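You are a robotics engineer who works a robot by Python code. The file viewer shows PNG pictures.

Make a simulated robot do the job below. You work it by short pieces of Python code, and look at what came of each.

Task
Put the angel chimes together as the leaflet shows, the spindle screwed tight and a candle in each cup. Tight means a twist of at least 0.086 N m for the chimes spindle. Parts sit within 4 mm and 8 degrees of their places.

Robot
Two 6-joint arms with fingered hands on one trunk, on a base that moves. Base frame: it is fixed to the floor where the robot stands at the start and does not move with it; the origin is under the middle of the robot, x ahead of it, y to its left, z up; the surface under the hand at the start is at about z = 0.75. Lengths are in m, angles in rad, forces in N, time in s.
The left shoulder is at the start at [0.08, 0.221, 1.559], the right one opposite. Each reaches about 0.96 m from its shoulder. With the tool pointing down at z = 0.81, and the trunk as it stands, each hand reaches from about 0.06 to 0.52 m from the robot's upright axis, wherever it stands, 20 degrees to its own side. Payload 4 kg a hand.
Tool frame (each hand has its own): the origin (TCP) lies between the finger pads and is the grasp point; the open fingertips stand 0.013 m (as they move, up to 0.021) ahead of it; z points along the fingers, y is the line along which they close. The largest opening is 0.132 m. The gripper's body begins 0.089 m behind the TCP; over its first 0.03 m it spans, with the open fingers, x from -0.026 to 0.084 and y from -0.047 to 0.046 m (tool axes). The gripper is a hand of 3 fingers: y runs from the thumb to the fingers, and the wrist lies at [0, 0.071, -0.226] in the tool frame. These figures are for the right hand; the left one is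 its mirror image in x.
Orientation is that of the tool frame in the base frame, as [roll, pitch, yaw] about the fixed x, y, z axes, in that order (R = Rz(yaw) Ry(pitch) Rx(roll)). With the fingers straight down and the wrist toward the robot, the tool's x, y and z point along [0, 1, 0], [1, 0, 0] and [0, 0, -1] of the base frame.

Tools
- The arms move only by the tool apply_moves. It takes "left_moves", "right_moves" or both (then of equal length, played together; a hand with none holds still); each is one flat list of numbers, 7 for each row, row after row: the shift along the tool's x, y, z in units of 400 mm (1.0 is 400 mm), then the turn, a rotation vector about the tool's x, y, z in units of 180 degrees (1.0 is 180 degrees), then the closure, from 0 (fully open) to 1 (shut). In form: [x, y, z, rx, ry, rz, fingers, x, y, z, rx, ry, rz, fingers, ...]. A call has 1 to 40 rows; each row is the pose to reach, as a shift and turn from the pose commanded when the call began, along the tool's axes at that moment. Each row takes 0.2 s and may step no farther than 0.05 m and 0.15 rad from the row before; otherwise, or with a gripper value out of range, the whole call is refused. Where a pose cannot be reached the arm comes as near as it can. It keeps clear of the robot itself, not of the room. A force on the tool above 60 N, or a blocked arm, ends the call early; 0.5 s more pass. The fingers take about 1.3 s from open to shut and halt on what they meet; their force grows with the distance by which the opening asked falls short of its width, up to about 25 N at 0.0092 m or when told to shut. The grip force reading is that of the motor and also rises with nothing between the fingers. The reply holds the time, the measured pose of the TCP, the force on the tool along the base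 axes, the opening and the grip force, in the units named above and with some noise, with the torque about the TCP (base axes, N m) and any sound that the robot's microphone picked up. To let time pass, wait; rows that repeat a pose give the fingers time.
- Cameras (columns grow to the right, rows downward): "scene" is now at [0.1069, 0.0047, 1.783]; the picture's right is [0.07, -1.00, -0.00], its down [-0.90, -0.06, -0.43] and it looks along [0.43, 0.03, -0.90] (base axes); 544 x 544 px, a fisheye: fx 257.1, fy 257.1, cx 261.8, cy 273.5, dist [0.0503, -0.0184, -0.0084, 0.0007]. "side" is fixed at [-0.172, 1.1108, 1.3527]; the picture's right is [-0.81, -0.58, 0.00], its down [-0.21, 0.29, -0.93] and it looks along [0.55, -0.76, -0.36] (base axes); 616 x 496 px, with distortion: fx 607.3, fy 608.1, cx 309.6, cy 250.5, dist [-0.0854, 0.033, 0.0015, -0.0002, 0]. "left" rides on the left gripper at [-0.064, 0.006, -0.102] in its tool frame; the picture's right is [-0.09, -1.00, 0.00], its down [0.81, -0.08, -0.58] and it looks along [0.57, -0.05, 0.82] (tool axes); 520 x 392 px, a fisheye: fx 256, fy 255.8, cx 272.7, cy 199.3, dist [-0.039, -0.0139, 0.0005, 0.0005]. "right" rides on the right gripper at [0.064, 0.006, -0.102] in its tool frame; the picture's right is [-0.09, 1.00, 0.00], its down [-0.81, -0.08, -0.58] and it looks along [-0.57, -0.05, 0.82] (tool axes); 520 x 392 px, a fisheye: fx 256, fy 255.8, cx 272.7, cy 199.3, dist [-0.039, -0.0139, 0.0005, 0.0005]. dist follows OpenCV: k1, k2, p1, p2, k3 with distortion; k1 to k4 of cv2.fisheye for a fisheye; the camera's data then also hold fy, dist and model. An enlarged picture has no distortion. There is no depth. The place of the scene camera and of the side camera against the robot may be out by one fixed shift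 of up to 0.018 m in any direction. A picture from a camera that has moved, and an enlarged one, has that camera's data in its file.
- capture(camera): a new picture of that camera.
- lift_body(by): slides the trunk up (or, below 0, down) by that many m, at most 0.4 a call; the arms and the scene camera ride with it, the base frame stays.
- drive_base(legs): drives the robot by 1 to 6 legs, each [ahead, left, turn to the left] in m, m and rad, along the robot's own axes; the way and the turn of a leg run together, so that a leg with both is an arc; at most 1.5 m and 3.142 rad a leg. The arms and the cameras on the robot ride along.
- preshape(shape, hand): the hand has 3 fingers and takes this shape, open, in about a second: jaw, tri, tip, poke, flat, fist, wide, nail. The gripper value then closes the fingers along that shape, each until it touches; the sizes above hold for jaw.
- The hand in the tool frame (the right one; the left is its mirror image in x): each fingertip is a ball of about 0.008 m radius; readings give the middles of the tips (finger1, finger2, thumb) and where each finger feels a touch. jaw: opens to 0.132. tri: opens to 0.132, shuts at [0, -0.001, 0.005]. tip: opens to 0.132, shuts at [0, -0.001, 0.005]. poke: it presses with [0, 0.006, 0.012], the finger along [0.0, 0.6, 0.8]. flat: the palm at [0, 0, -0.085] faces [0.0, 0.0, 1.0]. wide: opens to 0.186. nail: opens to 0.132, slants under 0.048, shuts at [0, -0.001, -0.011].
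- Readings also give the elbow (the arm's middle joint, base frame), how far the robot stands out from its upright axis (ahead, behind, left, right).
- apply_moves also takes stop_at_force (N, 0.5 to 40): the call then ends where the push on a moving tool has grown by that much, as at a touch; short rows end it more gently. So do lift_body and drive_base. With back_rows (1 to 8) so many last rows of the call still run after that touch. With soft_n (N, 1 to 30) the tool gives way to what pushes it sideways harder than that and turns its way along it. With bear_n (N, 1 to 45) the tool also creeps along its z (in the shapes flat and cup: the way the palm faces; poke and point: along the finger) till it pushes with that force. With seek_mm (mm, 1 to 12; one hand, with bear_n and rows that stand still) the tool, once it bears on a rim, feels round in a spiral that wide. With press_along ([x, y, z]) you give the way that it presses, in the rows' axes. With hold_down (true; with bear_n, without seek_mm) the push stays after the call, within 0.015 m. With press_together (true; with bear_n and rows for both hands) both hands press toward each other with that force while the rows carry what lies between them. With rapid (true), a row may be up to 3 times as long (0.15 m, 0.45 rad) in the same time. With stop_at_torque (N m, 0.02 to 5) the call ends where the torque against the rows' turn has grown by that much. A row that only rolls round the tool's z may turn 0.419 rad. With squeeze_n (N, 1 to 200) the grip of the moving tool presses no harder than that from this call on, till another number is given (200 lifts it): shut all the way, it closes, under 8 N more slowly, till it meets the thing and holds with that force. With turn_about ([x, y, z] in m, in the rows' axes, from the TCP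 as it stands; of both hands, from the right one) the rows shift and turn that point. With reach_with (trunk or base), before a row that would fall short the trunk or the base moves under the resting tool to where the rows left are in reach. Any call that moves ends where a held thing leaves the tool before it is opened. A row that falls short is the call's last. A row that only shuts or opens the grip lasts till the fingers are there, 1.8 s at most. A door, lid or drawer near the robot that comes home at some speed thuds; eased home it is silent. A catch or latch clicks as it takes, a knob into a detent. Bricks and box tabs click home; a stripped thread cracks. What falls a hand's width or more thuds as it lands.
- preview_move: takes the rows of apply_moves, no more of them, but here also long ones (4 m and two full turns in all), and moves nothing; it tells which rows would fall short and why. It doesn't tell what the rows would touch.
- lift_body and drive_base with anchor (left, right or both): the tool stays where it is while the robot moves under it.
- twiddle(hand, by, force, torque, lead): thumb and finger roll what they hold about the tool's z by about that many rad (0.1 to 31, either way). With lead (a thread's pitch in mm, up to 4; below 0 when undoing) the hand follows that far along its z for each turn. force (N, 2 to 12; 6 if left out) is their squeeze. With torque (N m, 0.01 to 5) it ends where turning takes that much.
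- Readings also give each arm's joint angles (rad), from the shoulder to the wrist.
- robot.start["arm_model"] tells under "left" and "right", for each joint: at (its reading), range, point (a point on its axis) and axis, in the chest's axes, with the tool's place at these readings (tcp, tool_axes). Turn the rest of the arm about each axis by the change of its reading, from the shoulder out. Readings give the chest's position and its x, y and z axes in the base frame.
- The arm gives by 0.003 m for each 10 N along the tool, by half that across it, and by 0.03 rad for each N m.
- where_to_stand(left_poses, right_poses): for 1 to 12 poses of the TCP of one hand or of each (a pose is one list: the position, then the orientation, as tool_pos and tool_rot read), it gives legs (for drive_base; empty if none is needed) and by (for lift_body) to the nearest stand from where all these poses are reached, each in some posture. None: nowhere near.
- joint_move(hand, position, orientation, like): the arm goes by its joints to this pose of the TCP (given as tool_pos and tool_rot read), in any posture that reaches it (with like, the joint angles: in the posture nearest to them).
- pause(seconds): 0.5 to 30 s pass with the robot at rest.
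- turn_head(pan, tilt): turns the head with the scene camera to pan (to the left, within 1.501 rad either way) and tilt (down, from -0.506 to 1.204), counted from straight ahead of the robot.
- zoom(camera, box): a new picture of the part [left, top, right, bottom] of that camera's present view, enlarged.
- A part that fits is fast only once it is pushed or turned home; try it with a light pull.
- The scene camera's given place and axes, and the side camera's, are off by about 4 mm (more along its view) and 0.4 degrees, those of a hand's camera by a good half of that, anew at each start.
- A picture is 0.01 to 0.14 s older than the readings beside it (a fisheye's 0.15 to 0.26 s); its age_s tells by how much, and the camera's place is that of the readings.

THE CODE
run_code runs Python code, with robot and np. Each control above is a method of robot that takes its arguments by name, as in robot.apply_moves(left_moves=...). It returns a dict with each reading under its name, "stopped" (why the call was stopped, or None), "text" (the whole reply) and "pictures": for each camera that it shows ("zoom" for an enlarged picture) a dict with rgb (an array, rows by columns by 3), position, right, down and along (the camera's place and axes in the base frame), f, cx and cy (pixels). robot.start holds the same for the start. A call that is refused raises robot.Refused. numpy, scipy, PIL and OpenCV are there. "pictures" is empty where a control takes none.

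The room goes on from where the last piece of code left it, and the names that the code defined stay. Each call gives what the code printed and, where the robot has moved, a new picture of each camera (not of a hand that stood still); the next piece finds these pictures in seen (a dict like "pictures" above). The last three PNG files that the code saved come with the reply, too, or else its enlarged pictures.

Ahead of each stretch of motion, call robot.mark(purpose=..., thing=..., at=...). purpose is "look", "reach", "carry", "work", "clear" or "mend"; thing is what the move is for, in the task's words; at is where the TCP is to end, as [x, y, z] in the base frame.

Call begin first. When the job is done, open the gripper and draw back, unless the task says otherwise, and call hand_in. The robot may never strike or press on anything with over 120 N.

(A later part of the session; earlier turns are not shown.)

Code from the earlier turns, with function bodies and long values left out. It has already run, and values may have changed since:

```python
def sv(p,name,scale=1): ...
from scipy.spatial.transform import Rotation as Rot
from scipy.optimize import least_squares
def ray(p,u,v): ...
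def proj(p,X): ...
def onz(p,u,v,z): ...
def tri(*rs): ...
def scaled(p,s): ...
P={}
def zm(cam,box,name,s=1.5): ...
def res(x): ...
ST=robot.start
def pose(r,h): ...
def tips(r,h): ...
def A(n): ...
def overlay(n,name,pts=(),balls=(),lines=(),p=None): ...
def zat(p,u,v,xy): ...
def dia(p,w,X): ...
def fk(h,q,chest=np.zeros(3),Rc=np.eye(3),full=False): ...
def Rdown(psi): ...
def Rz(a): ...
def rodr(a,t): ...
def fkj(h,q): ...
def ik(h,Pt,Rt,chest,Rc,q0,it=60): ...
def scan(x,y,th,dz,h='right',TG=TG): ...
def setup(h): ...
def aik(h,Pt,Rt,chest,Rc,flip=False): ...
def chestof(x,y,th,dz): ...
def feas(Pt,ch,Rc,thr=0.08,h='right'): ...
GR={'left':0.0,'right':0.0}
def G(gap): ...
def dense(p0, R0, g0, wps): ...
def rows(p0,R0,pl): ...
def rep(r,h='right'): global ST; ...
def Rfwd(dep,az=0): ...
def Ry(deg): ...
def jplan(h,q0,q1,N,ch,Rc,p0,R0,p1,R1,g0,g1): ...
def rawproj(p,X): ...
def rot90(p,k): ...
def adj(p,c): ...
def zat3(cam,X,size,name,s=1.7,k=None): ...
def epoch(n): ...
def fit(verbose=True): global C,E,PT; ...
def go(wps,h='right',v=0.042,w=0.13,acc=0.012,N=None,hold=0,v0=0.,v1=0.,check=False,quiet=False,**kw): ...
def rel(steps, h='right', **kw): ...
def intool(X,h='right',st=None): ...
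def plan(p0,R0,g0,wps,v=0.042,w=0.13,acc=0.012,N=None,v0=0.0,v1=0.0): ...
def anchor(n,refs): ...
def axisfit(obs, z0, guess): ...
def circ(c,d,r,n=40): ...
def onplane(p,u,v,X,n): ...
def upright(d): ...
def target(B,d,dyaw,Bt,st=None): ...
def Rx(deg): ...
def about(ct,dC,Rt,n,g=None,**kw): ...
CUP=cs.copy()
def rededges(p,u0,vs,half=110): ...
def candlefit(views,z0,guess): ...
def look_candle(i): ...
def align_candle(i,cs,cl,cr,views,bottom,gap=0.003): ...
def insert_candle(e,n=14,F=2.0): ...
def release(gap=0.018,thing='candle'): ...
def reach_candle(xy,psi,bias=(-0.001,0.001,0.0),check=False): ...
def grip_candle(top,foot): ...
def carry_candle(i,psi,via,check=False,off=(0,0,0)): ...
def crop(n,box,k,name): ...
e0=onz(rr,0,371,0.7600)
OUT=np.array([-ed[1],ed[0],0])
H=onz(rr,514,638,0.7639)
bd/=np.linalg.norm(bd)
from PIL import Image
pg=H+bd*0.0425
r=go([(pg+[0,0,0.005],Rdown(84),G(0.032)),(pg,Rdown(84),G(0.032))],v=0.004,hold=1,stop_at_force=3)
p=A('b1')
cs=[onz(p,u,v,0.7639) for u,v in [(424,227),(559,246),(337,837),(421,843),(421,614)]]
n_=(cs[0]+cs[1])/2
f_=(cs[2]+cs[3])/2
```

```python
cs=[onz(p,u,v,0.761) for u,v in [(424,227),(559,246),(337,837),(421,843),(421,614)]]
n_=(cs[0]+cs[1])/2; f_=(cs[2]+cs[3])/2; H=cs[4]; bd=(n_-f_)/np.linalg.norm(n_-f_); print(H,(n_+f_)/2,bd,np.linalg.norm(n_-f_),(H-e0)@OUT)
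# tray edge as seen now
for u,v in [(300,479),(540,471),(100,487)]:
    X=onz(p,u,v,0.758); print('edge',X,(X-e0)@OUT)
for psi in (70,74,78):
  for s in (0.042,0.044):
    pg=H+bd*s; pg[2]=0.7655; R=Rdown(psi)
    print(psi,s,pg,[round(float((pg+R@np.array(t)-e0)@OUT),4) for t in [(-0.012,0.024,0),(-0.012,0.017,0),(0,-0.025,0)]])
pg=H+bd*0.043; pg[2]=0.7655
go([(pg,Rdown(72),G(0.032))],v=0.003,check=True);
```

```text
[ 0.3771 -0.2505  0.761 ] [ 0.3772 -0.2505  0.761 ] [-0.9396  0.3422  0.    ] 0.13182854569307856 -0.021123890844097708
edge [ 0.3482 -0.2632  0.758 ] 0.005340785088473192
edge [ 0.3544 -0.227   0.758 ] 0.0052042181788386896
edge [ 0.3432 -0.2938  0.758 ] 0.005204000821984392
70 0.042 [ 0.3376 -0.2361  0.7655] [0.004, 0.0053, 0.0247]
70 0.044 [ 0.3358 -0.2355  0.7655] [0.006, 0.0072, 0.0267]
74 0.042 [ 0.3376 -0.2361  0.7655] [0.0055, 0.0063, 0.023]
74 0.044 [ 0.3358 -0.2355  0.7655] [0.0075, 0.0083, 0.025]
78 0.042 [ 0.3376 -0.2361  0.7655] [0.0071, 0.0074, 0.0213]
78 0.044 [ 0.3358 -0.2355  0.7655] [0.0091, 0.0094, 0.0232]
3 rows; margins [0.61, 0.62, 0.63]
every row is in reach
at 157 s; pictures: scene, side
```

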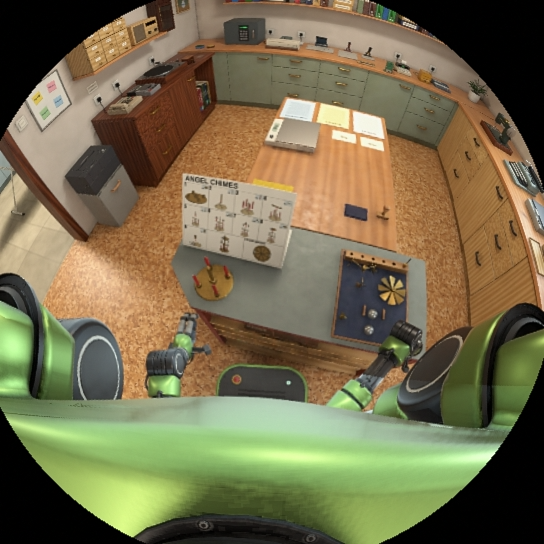

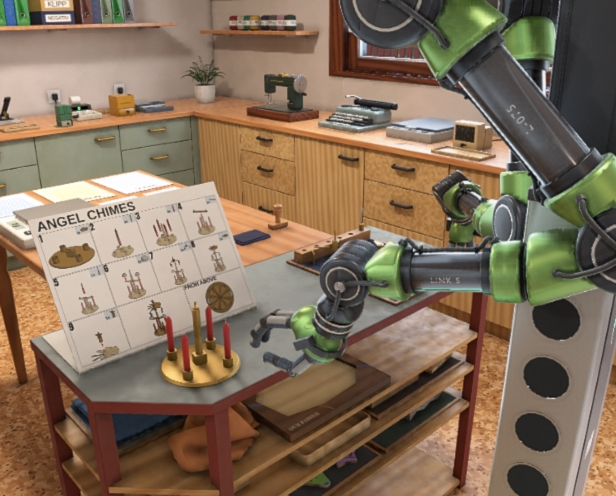

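```python
pg=H+bd*0.045; pg[2]=0.7655
r=go([(pg,Rdown(76),G(0.028))],v=0.003,hold=2,stop_at_force=3)
print(tips(r,'right'),r.get('right_touch'))
zat3('right',pg+[0.01,0,-0.005],0.11,'b1');
```

```text
t=158.0 stop=None right p=[ 0.3353 -0.2328  0.7639] psi=76.4 z=[ 0.006  -0.0051 -1.    ] F=[-0.8, 0.3, 0.3] M=[0.01, -0.02, 0.05] gap=0.0295 gf=0.1 q=[0.75, -0.398, 0.0, 1.96, -0.637, -1.241, -1.962]
   | left_mean force: [0.39, 0.18, -0.35] | right_mean force: [-0.32, -0.01, -0.22] | right joints allow a turn about the tool's z of: [1.047, 0.0]
[[ 0.3291 -0.2092  0.7588]
 [ 0.3523 -0.2149  0.7593]
 [ 0.3306 -0.2554  0.7605]] None
at 158 s; pictures: scene, right, side, b1.png
```

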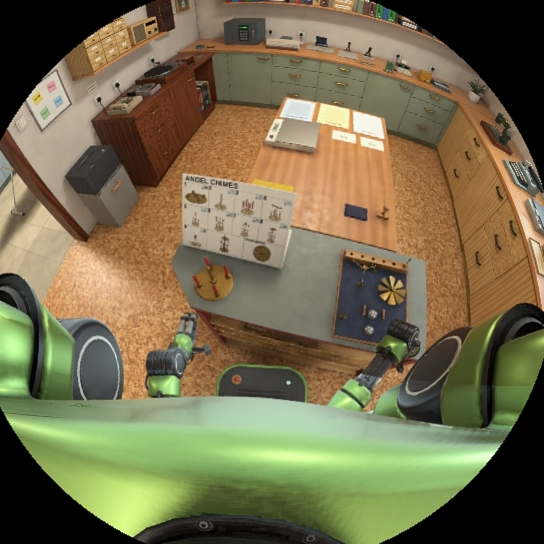

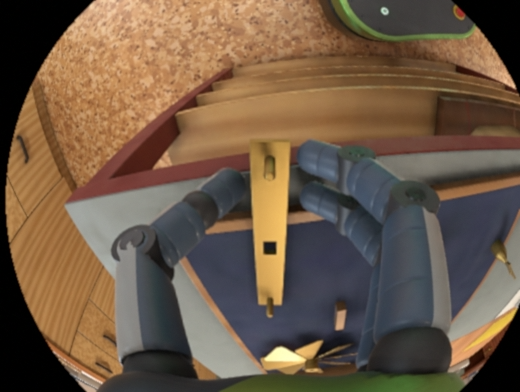

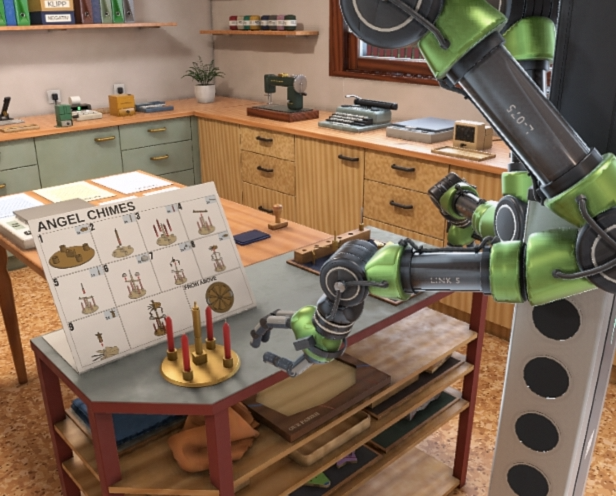

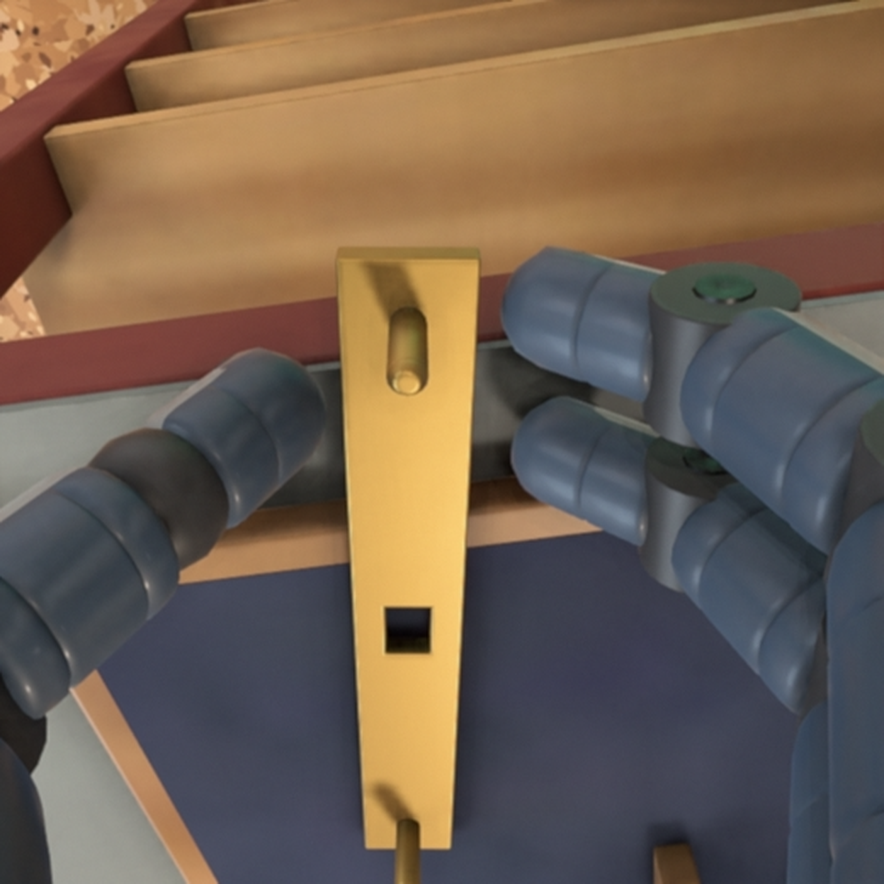

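```python
r=rel([(0,0,0,0,G(0.004))],squeeze_n=10)
print(tips(r,'right'),r.get('right_touch'),r['right_fingertips'])
p=zat3('right',pg+[0.01,0,-0.005],0.11,'b1');
```

```text
t=159.3 stop=None right p=[ 0.3354 -0.2328  0.7642] psi=76.4 z=[ 0.006  -0.0051 -1.    ] F=[1.4, 0.0, 0.8] M=[0.0, 0.01, -0.02] gap=0.0162 gf=9.8 q=[0.75, -0.398, 0.0, 1.96, -0.637, -1.241, -1.963]
   | left_mean force: [0.08, 0.04, -0.04] | right_mean force: [0.09, 0.08, 0.25] | right_touch: [[0.0117, 0.0084, 0.0052], [-0.011, 0.0064, 0.0047], [-0.0001, -0.0113, 0.0043]] | right joints allow a turn about the tool's z of: [1.047, 0.0]
[[ 0.3271 -0.2157  0.7587]
 [ 0.3505 -0.2239  0.7589]
 [ 0.3305 -0.2515  0.7603]] [[0.0117, 0.0084, 0.0052], [-0.011, 0.0064, 0.0047], [-0.0001, -0.0113, 0.0043]] [[0.0121, 0.0147, 0.0054], [-0.0126, 0.0122, 0.0053], [0.0004, -0.0193, 0.004]]
at 159 s; pictures: scene, right, side, b1.png
```

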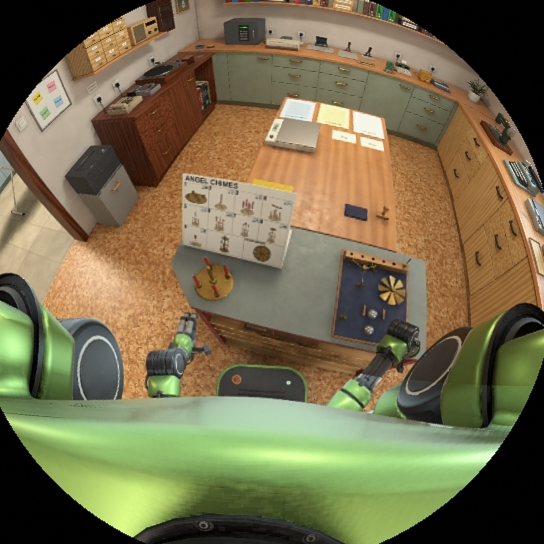

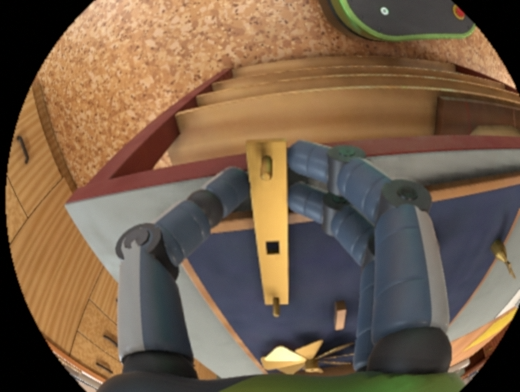

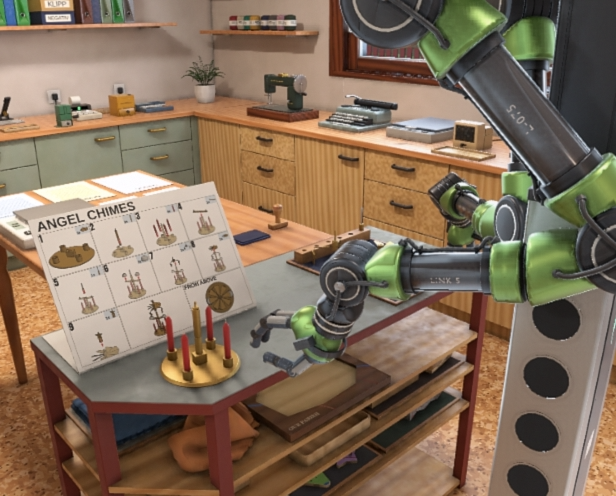

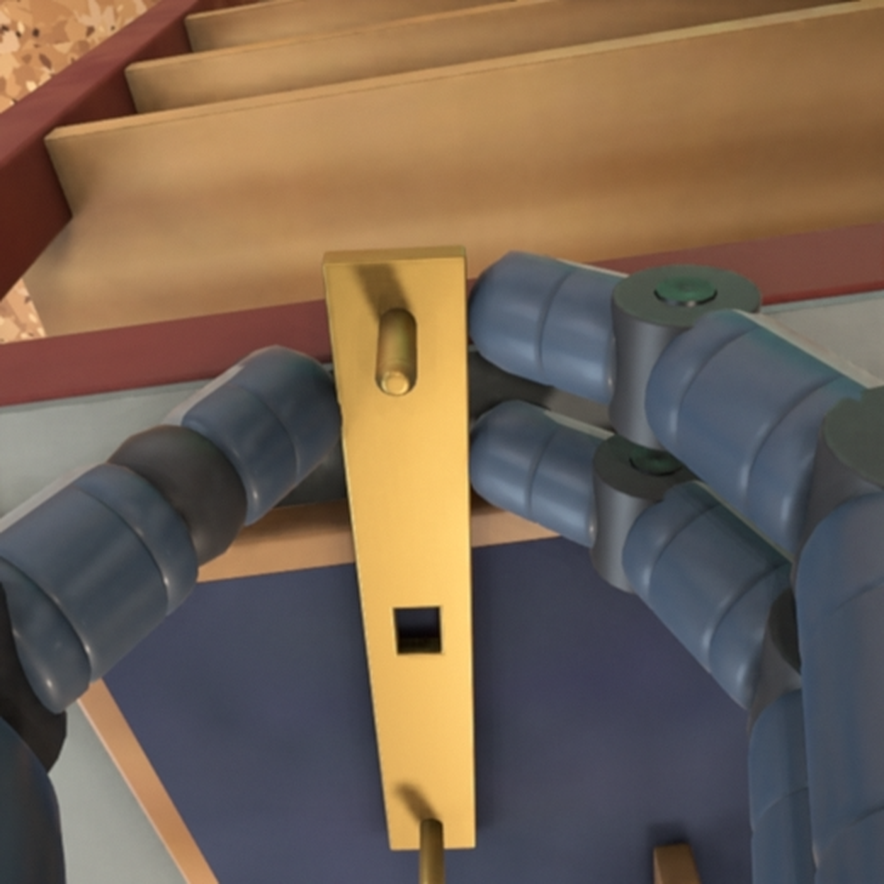

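```python
p0,R0=pose(ST,'right')
robot.mark(purpose='carry',thing='bell bar',at=[0.557,0.383,0.872])
r=go([(p0+[0.003,0,0.015],R0,GR['right'],0.005),(p0+[0.025,0.01,0.05],Rdown(78),GR['right'])],v=0.02,acc=0.005,hold=1)
print(r.get('right_touch'),r['right_fingertips'])
p,R=pose(ST,'right')
zat3('right',p+R@np.array([-0.01,0,0.005]),0.11,'b1'); zat3('scene',p+R@np.array([-0.04,0,0.005]),0.16,'b2');
```

```text
t=161.1 stop=None right p=[ 0.361  -0.2235  0.8131] psi=77.8 z=[-0.0043  0.0036 -1.    ] F=[-0.5, -0.3, -0.5] M=[0.04, 0.06, 0.01] gap=0.017 gf=10.4 q=[0.649, -0.363, 0.0, 2.079, -0.632, -1.419, -2.0]
   | right_touch: [[0.0124, 0.0074, 0.004], [-0.0113, 0.0068, 0.005], [0.0005, -0.0103, 0.0029]] | right joints allow a turn about the tool's z of: [0.873, -0.175]
[[0.0124, 0.0074, 0.004], [-0.0113, 0.0068, 0.005], [0.0005, -0.0103, 0.0029]] [[0.0124, 0.0143, 0.0055], [-0.0126, 0.0122, 0.0053], [-0.0004, -0.0172, 0.0034]]
at 161 s; pictures: scene, right, side, b1.png, b2.png
```

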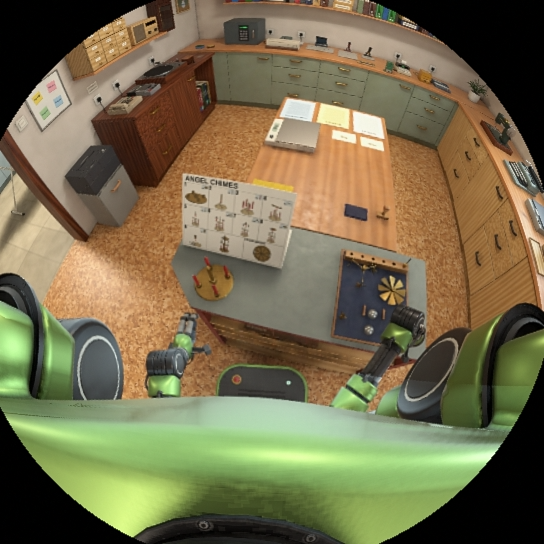

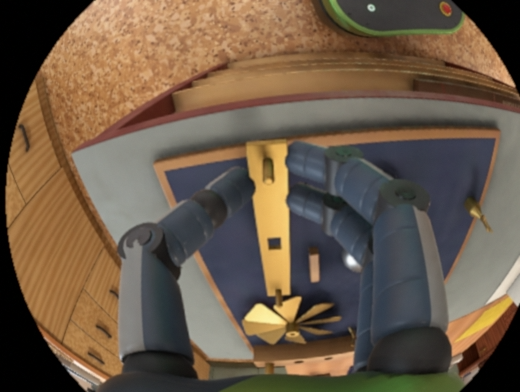

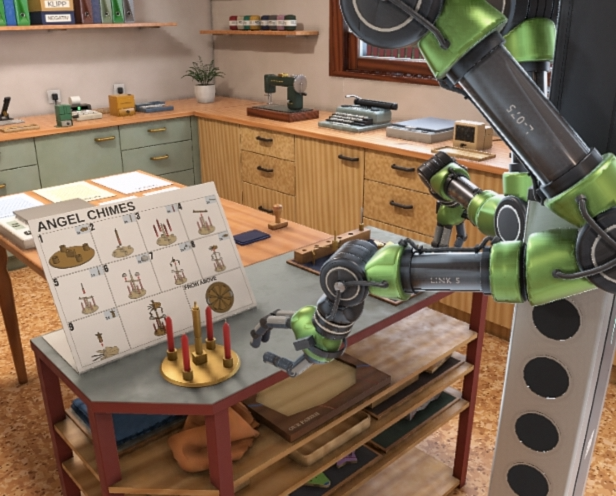

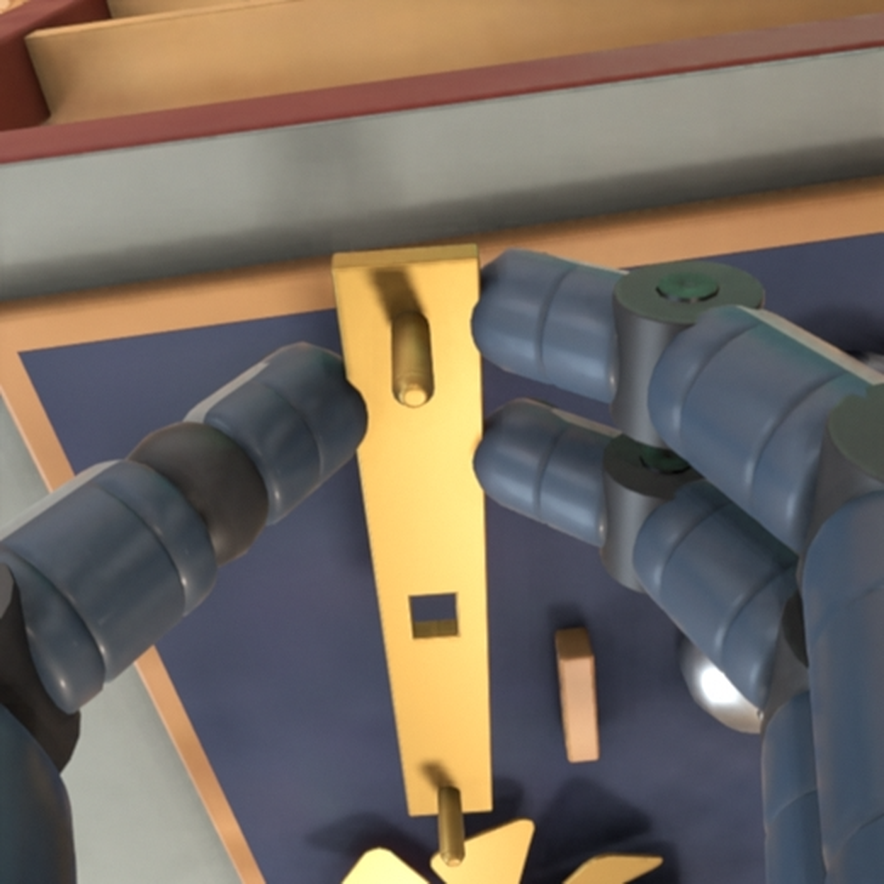

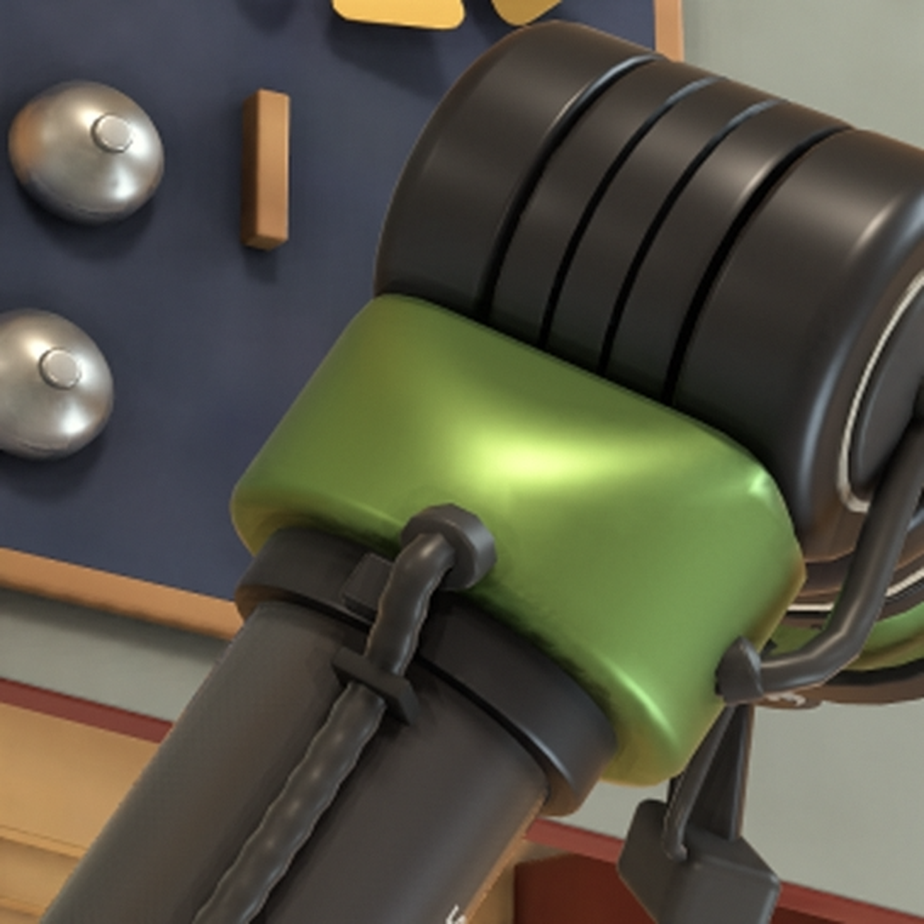

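```python
def barfit(name,obs,T0=None):
    p=A(name); pp,RR=pose(P[name]['st'],'right')
    def f(x):
        Rb=Rot.from_rotvec(x[3:]).as_matrix()@np.diag([1,-1,-1.]); out=[]
        for X,u,v in obs:
            W=pp+RR@(x[:3]+Rb@np.array(X)); out+=list(np.array(proj(p,W))-[u,v])
        return out
    s=least_squares(f,[-0.045,-0.003,0.005,0,0,0]); Rb=Rot.from_rotvec(s.x[3:]).as_matrix()@np.diag([1,-1,-1.])
    print('res',np.round(s.fun,1),'hole in tool',s.x[:3],'rot deg',np.degrees(s.x[3:]))
    return s.x[:3],Rb
L,Wd=0.066,0.0086
obsb=[((L,Wd,0),333,268),((L,-Wd,0),478,258),((-L,Wd,0),409,816),((-L,-Wd,0),492,810),((0,0,0),434,615.5),((0.056,0,0.015),413,394),((-0.056,0,0.015),451,858)]
hb,Rb=barfit('b1',obsb)
```

```text
res [ 3.1 -1.9 -3.3 -1.3  1.7 -0.2 -2.4  1.1 -0.1 -2.2  0.2  3.7  0.9  0.8] hole in tool [-0.0457 -0.0038  0.0069] rot deg [1.2576 4.1188 1.9433]
at 161 s; pictures: none, as the robot has not moved
```

```python
L,Wd=0.066,0.009
obsb=[((L,Wd,0),333,268),((L,-Wd,0),478,258),((-L,Wd,0),409,816),((-L,-Wd,0),492,810),((0,0,0),434,615.5),((0.056,0,0.015),413,394),((-0.056,0,0.015),451,858)]
hb,Rb=barfit('b1',obsb)
PA=np.array([0.5745,0.4248])
def bartarget(xy,ztop,az=247.8):
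    R=Rz(np.radians(az))@Rb.T; return np.r_[xy,ztop]-R@hb,R
pt,Rt=bartarget(PA,0.897); print(pt,Rt)
g=GR['right']
wps=[(np.array([0.42,-0.15,0.90]),Rdown(90),g,0.06),(np.array([0.52,0.22,0.93]),Rdown(143),g,0.08),(pt+[0,0,0.018],Rt,g,0.012),(pt,Rt,g)]
go(wps,v=0.04,acc=0.008,v1=(0.02,0.008),hold=2,check=True);
```

```text
res [ 0.9 -0.8 -1.  -0.5  0.1  0.2 -0.7  1.3 -0.2 -2.9  0.   2.3  0.8  0.3] hole in tool [-0.0465 -0.0038  0.0078] rot deg [1.2479 3.6966 1.927 ]
[0.5548 0.3821 0.9018] [[-0.3464 -0.9381  0.0031]
 [-0.9359  0.3458  0.068 ]
 [-0.0648  0.0207 -0.9977]]
26 rows; margins [0.49, 0.47, 0.43, 0.38, 0.33, 0.28, 0.24, 0.2, 0.16, 0.14, 0.12, 0.11, 0.12, 0.13, 0.16, 0.19, 0.23, 0.28, 0.32, 0.35, 0.38, 0.4, 0.41, 0.42, 0.42, 0.42]
every row is in reach
at 161 s; pictures: scene, side
```

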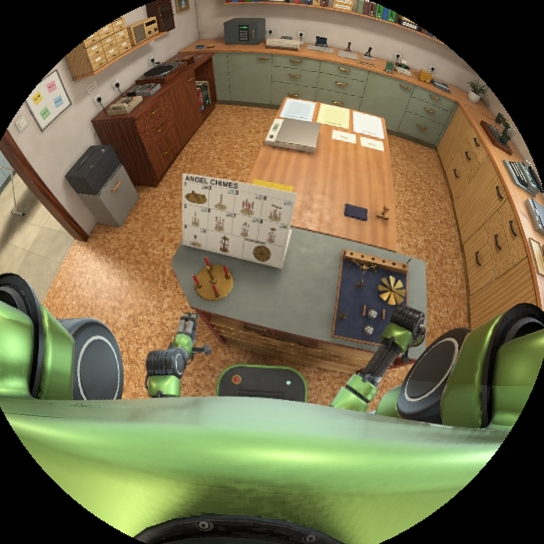

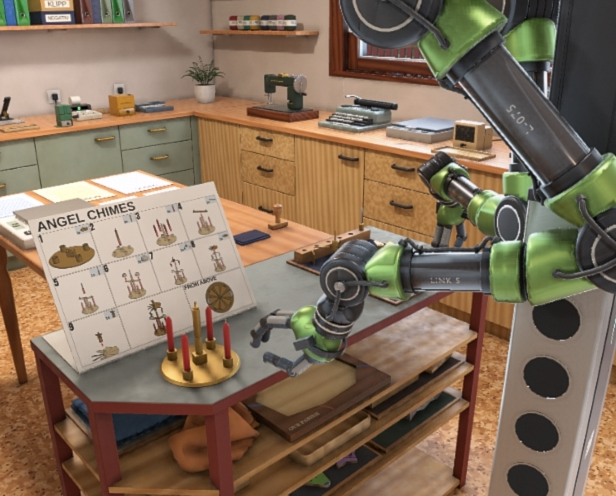

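```python
r=go(wps,v=0.04,acc=0.008,v1=(0.02,0.008),hold=2)
print(r.get('right_touch'))
p,R=pose(ST,'right')
zat3('right',p+R@np.array([-0.02,0,0.008]),0.11,'b1'); zat3('left',[0.5745,0.4227,0.885],0.15,'b2'); zat3('side',[0.5745,0.4227,0.885],0.17,'b3');
```

```text
t=166.8 stop=None right p=[0.5553 0.3822 0.9033] psi=159.6 z=[ 0.0065  0.0648 -0.9979] F=[-1.7, 0.0, 1.9] M=[0.01, 0.01, 0.04] gap=0.0131 gf=9.4 q=[-0.908, 0.358, 0.0, 1.545, -0.627, -1.602, -1.965]
   | left_mean force: [-0.05, -0.11, 0.17] | right_mean force: [-0.64, -0.09, 1.18] | right_touch: [[0.0105, 0.0083, 0.005], [-0.0129, 0.0088, 0.0133], [0.0017, -0.0092, 0.0046]] | right joints allow a turn about the tool's z of: [0.698, -1.047]
[[0.0105, 0.0083, 0.005], [-0.0129, 0.0088, 0.0133], [0.0017, -0.0092, 0.0046]]
at 167 s; pictures: scene, right, side, b1.png, b2.png, b3.png
```

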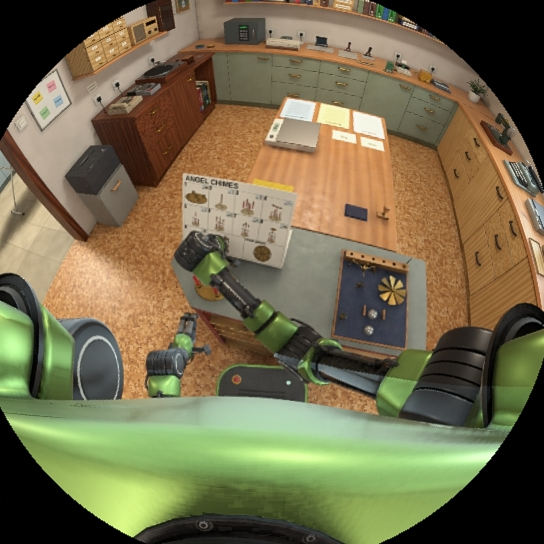

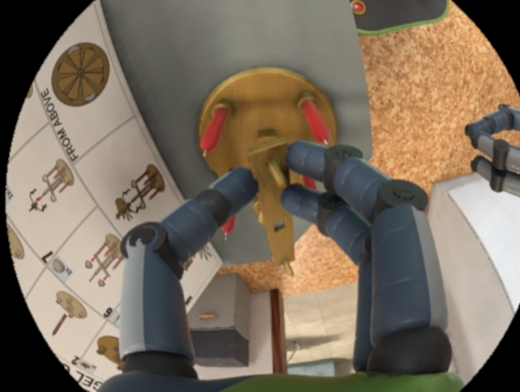

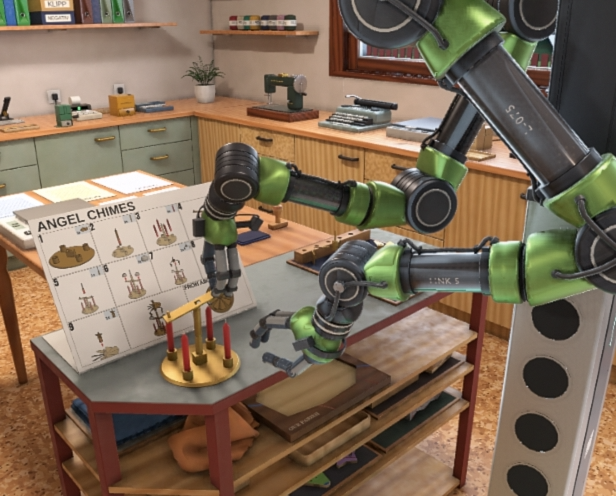

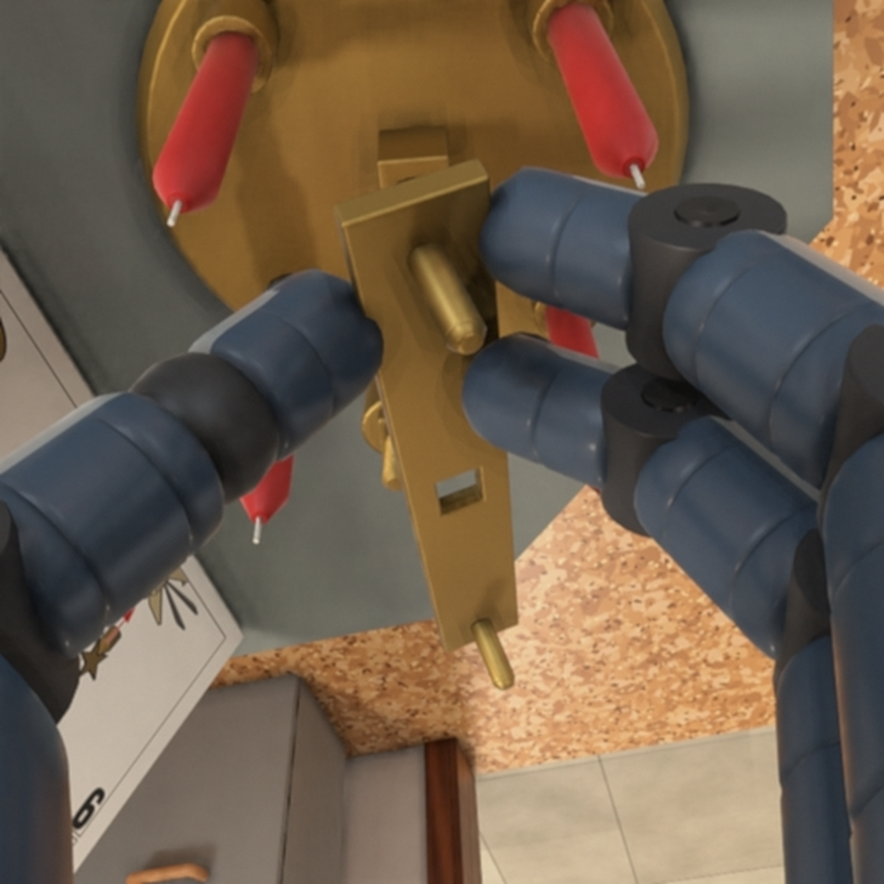

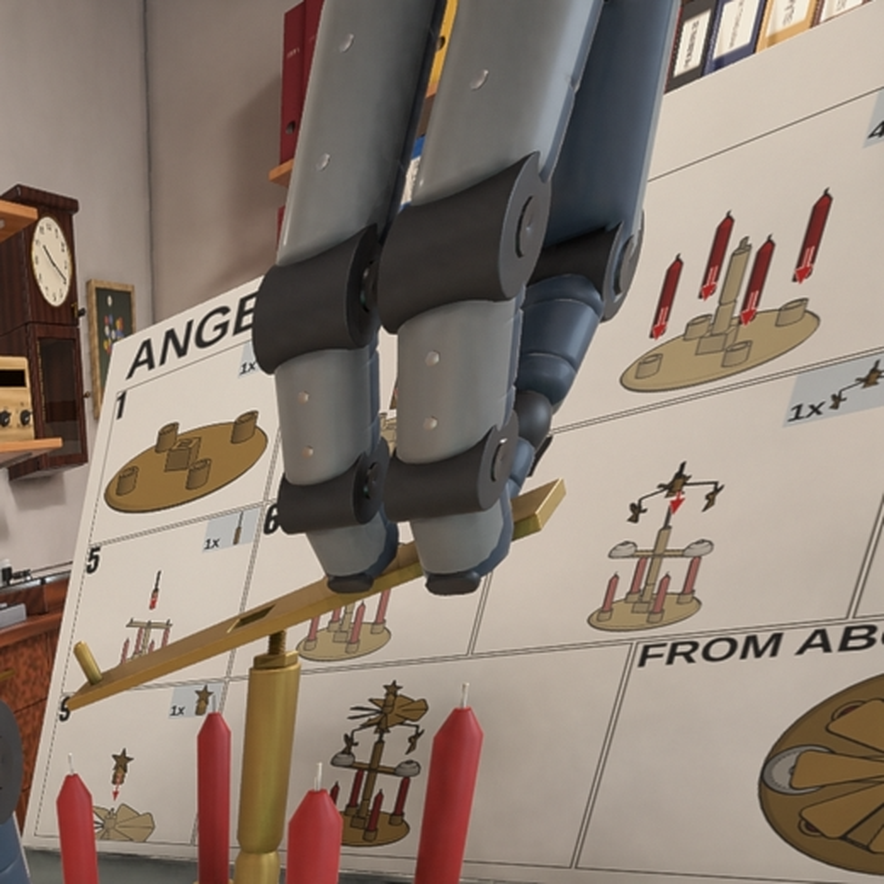

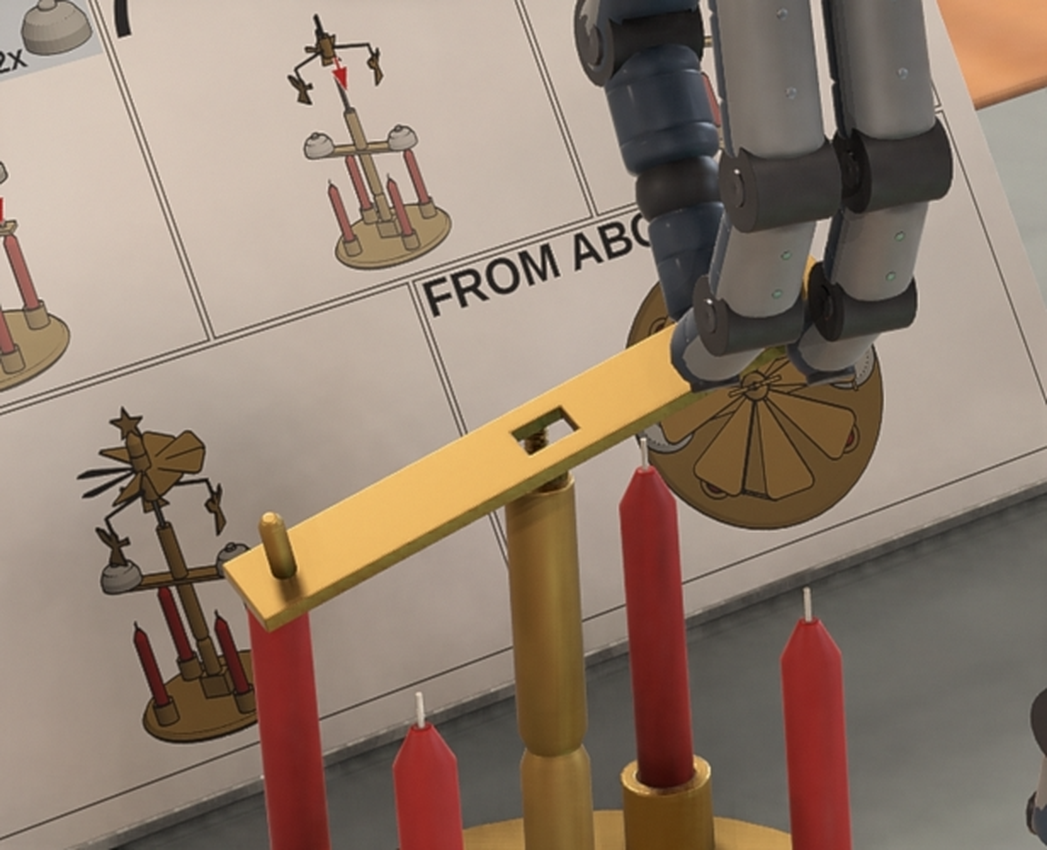

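```python
obsb=[((L,Wd,0),341,223),((L,-Wd,0),488,178),((-L,Wd,0),447,651),((-L,-Wd,0),517,623),((0,0,0),460,491),((0.056,0,0.015),465,337),((-0.056,0,0.015),503,679)]
hb,Rb=barfit('b1',obsb)
p,R=pose(ST,'right'); Hw=p+R@hb; Rw=R@Rb; print(Hw,'\n',Rw, Rot.from_matrix(Rw).as_euler('xyz',degrees=True))
zat3('right',[0.5745,0.4248,0.878],0.05,'c1'); zat3('left',[0.5745,0.4227,0.882],0.05,'c2'); zat3('side',[0.5745,0.4227,0.882],0.08,'c3');
```

```text
res [ 2.8 -1.3 -2.9 -0.8 -1.7  0.   1.   0.4 -1.  -3.7  0.2  3.4  1.4  1.8] hole in tool [-0.0461  0.0012  0.025 ] rot deg [17.2761 16.9068 -3.3633]
[0.5704 0.4274 0.8813] 
 [[-0.323   0.9269 -0.1911]
 [-0.917  -0.2566  0.3053]
 [ 0.234   0.2739  0.9329]] [  16.3635  -13.5303 -109.4046]
at 167 s; pictures: c1.png, c2.png, c3.png
```

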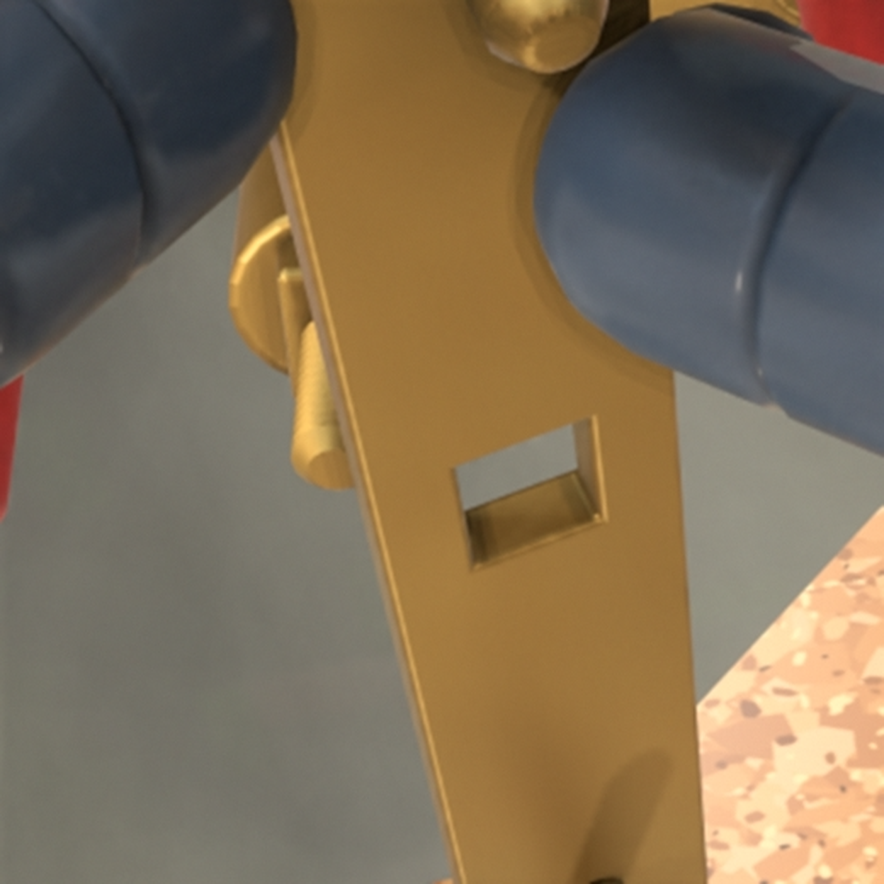

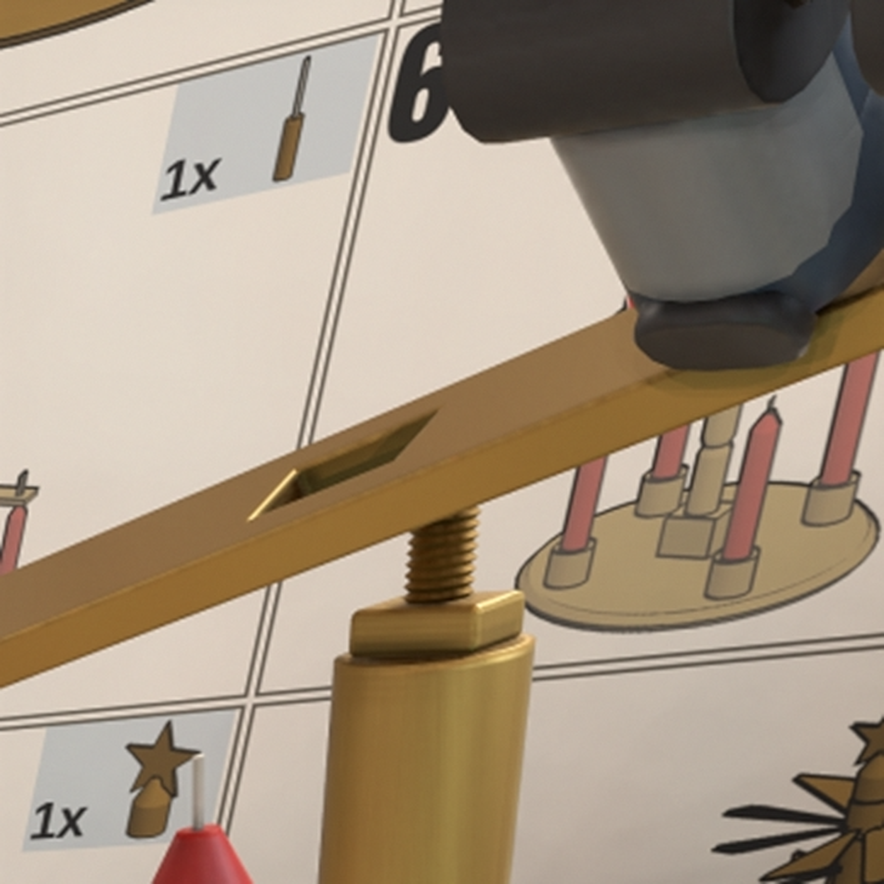

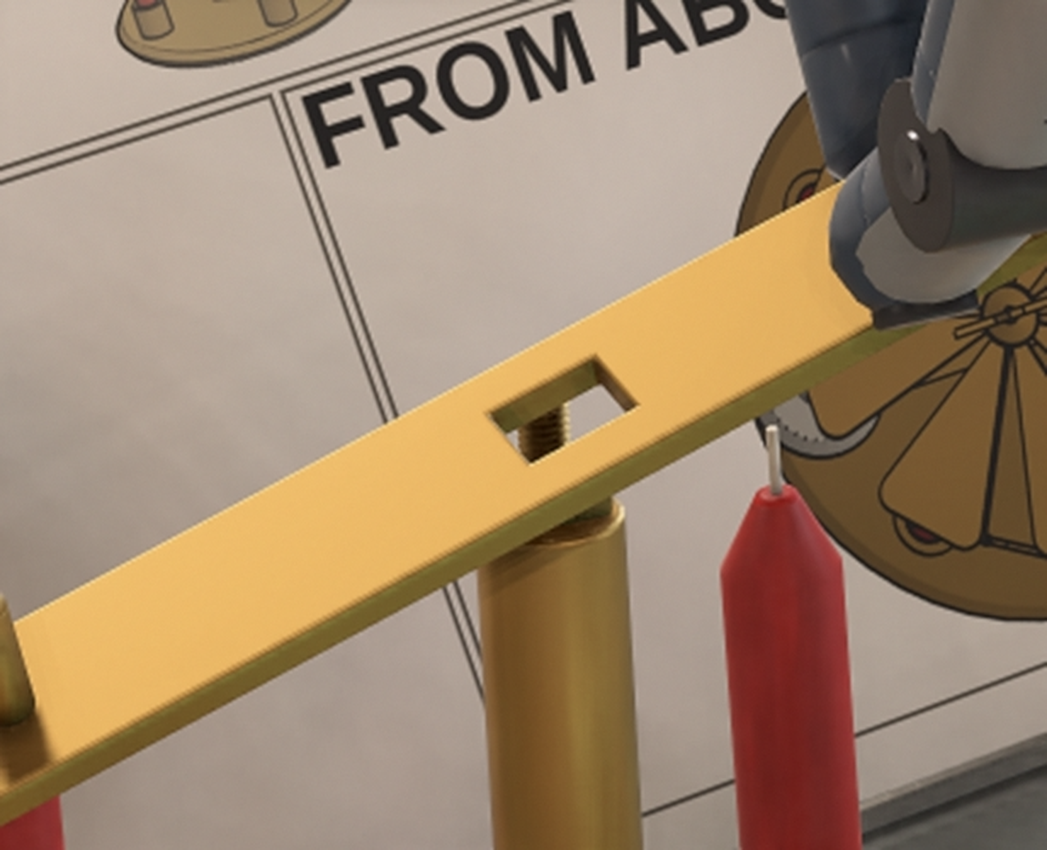

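```python
def jointfit(bobs,pobs,x0,show=True):
    # bobs: (img,Xbar,u,v); pobs: (img,z_rel_shoulder or None,u,v) points on the post's axis
    cams={n:A(n) for n in set([o[0] for o in bobs]+[o[0] for o in pobs])}
    def f(x):
        Rw=Rot.from_euler('xyz',x[3:6]).as_matrix(); out=[]
        off={'right':np.zeros(3),'left':x[9:12],'side':x[12:15],'scene':np.zeros(3)}
        for n,X,u,v in bobs:
            o,e=ray(cams[n],u,v); W=x[:3]+Rw@np.array(X)+off[P[n]['cam']]; d=W-o; out+=list((d-(d@e)*e)*1000)
        for n,z,u,v in pobs:
            o,e=ray(cams[n],u,v); W=x[6:9]+off[P[n]['cam']]
            if z is None:
                nn=np.cross([0,0,1],e); out.append((W-o)@nn/np.linalg.norm(nn)*1000)
            else:
                d=W+[0,0,z]-o; out+=list((d-(d@e)*e)*1000)
        out+=list(x[9:15]*1000*0.05)
        return np.array(out)
    s=least_squares(f,np.r_[x0,0.5745,0.4248,0.867,np.zeros(6)]); x=s.x
    Rw=Rot.from_euler('xyz',x[3:6]).as_matrix()
    if show: print('rms',np.sqrt(np.mean(s.fun**2)).round(2),'max',np.abs(s.fun).max().round(2),'hole',x[:3],'rpy',np.degrees(x[3:6]),'post shoulder',x[6:9],'offs',x[9:15]); print('stud top in bar frame',Rw.T@(x[6:9]+[0,0,0.0142]-x[:3]))
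    return x[:3],Rw,x[6:9]
hx,hy=0.00535,0.0037
bobs=[('b1',)+o for o in obsb if o[0]!=(0,0,0)]+[('c1',(hx,hy,0),454,467),('c1',(hx,-hy,0),595,416),('c1',(-hx,hy,0),472,570),('c1',(-hx,-hy,0),604,520),
 ('c2',(-hx,-hy,0),249,520),('c2',(-hx,hy,0),297,470),('c2',(hx,hy,0),439,409),('c2',(hx,-hy,0),394,460),
 ('c3',(-hx,hy,0),487,413),('c3',(hx,hy,0),596,353),('c3',(hx,-hy,0),638,405),('c3',(-hx,-hy,0),530,464),
 ('b3',(-L,Wd,0),223,568),('b3',(-L,-Wd,0),268,619),('b3',(-0.056,0,0.015),271,518),('b2',(-0.056,0,0.015),81,646),('b2',(L,Wd,0),561,479),('b2',(L,-Wd,0),540,512)]
pobs=[('c1',0.0142,328,467),('c2',0.003,439,597),('c2',None,446,520),('c2',None,420,860),('c3',None,545,430),('c3',None,567,830)]
Hw,Rw,PS=jointfit(bobs,pobs,np.r_[Hw,Rot.from_matrix(Rw).as_euler('xyz')])
print(ST['right_fingertips']); 
for t in tips(ST,'right'): print(Rw.T@(t-Hw))
```

```text
rms 0.32 max 1.0 hole [0.5692 0.4245 0.8851] rpy [  16.246   -14.7915 -109.4339] post shoulder [0.5786 0.4191 0.8703] offs [-0.0016  0.0002 -0.0001 -0.0021 -0.0001  0.0014]
stud top in bar frame [ 0.0018  0.0099 -0.004 ]
[[0.0124, 0.0147, 0.006], [-0.0129, 0.01, 0.0043], [0.0003, -0.0153, 0.0032]]
[ 0.0574 -0.0144  0.001 ]
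[ 0.034  -0.0067  0.0087]
[ 0.0472  0.0163 -0.0018]
at 167 s; pictures: none, as the robot has not moved
```

```python
for cam,n,sz in (('left','d1',0.17),('side','d2',0.19),('right','d3',0.2)):
    zat3(cam,[0.5745,0.4227,0.82],sz,n)
    overlay(n,n,pts=[np.r_[c[:2],0.8556] for c in CUP]+[np.array([0.5745,0.4227,0.870])],lines=[circ(np.r_[c[:2],0.7767],np.array([0,0,1.]),0.0075) for c in CUP]+[[[0.5745,0.4227,0.76],[0.5745,0.4227,0.884]]])
```

```text
at 167 s; pictures: d1.png, d2.png, d3.png
```

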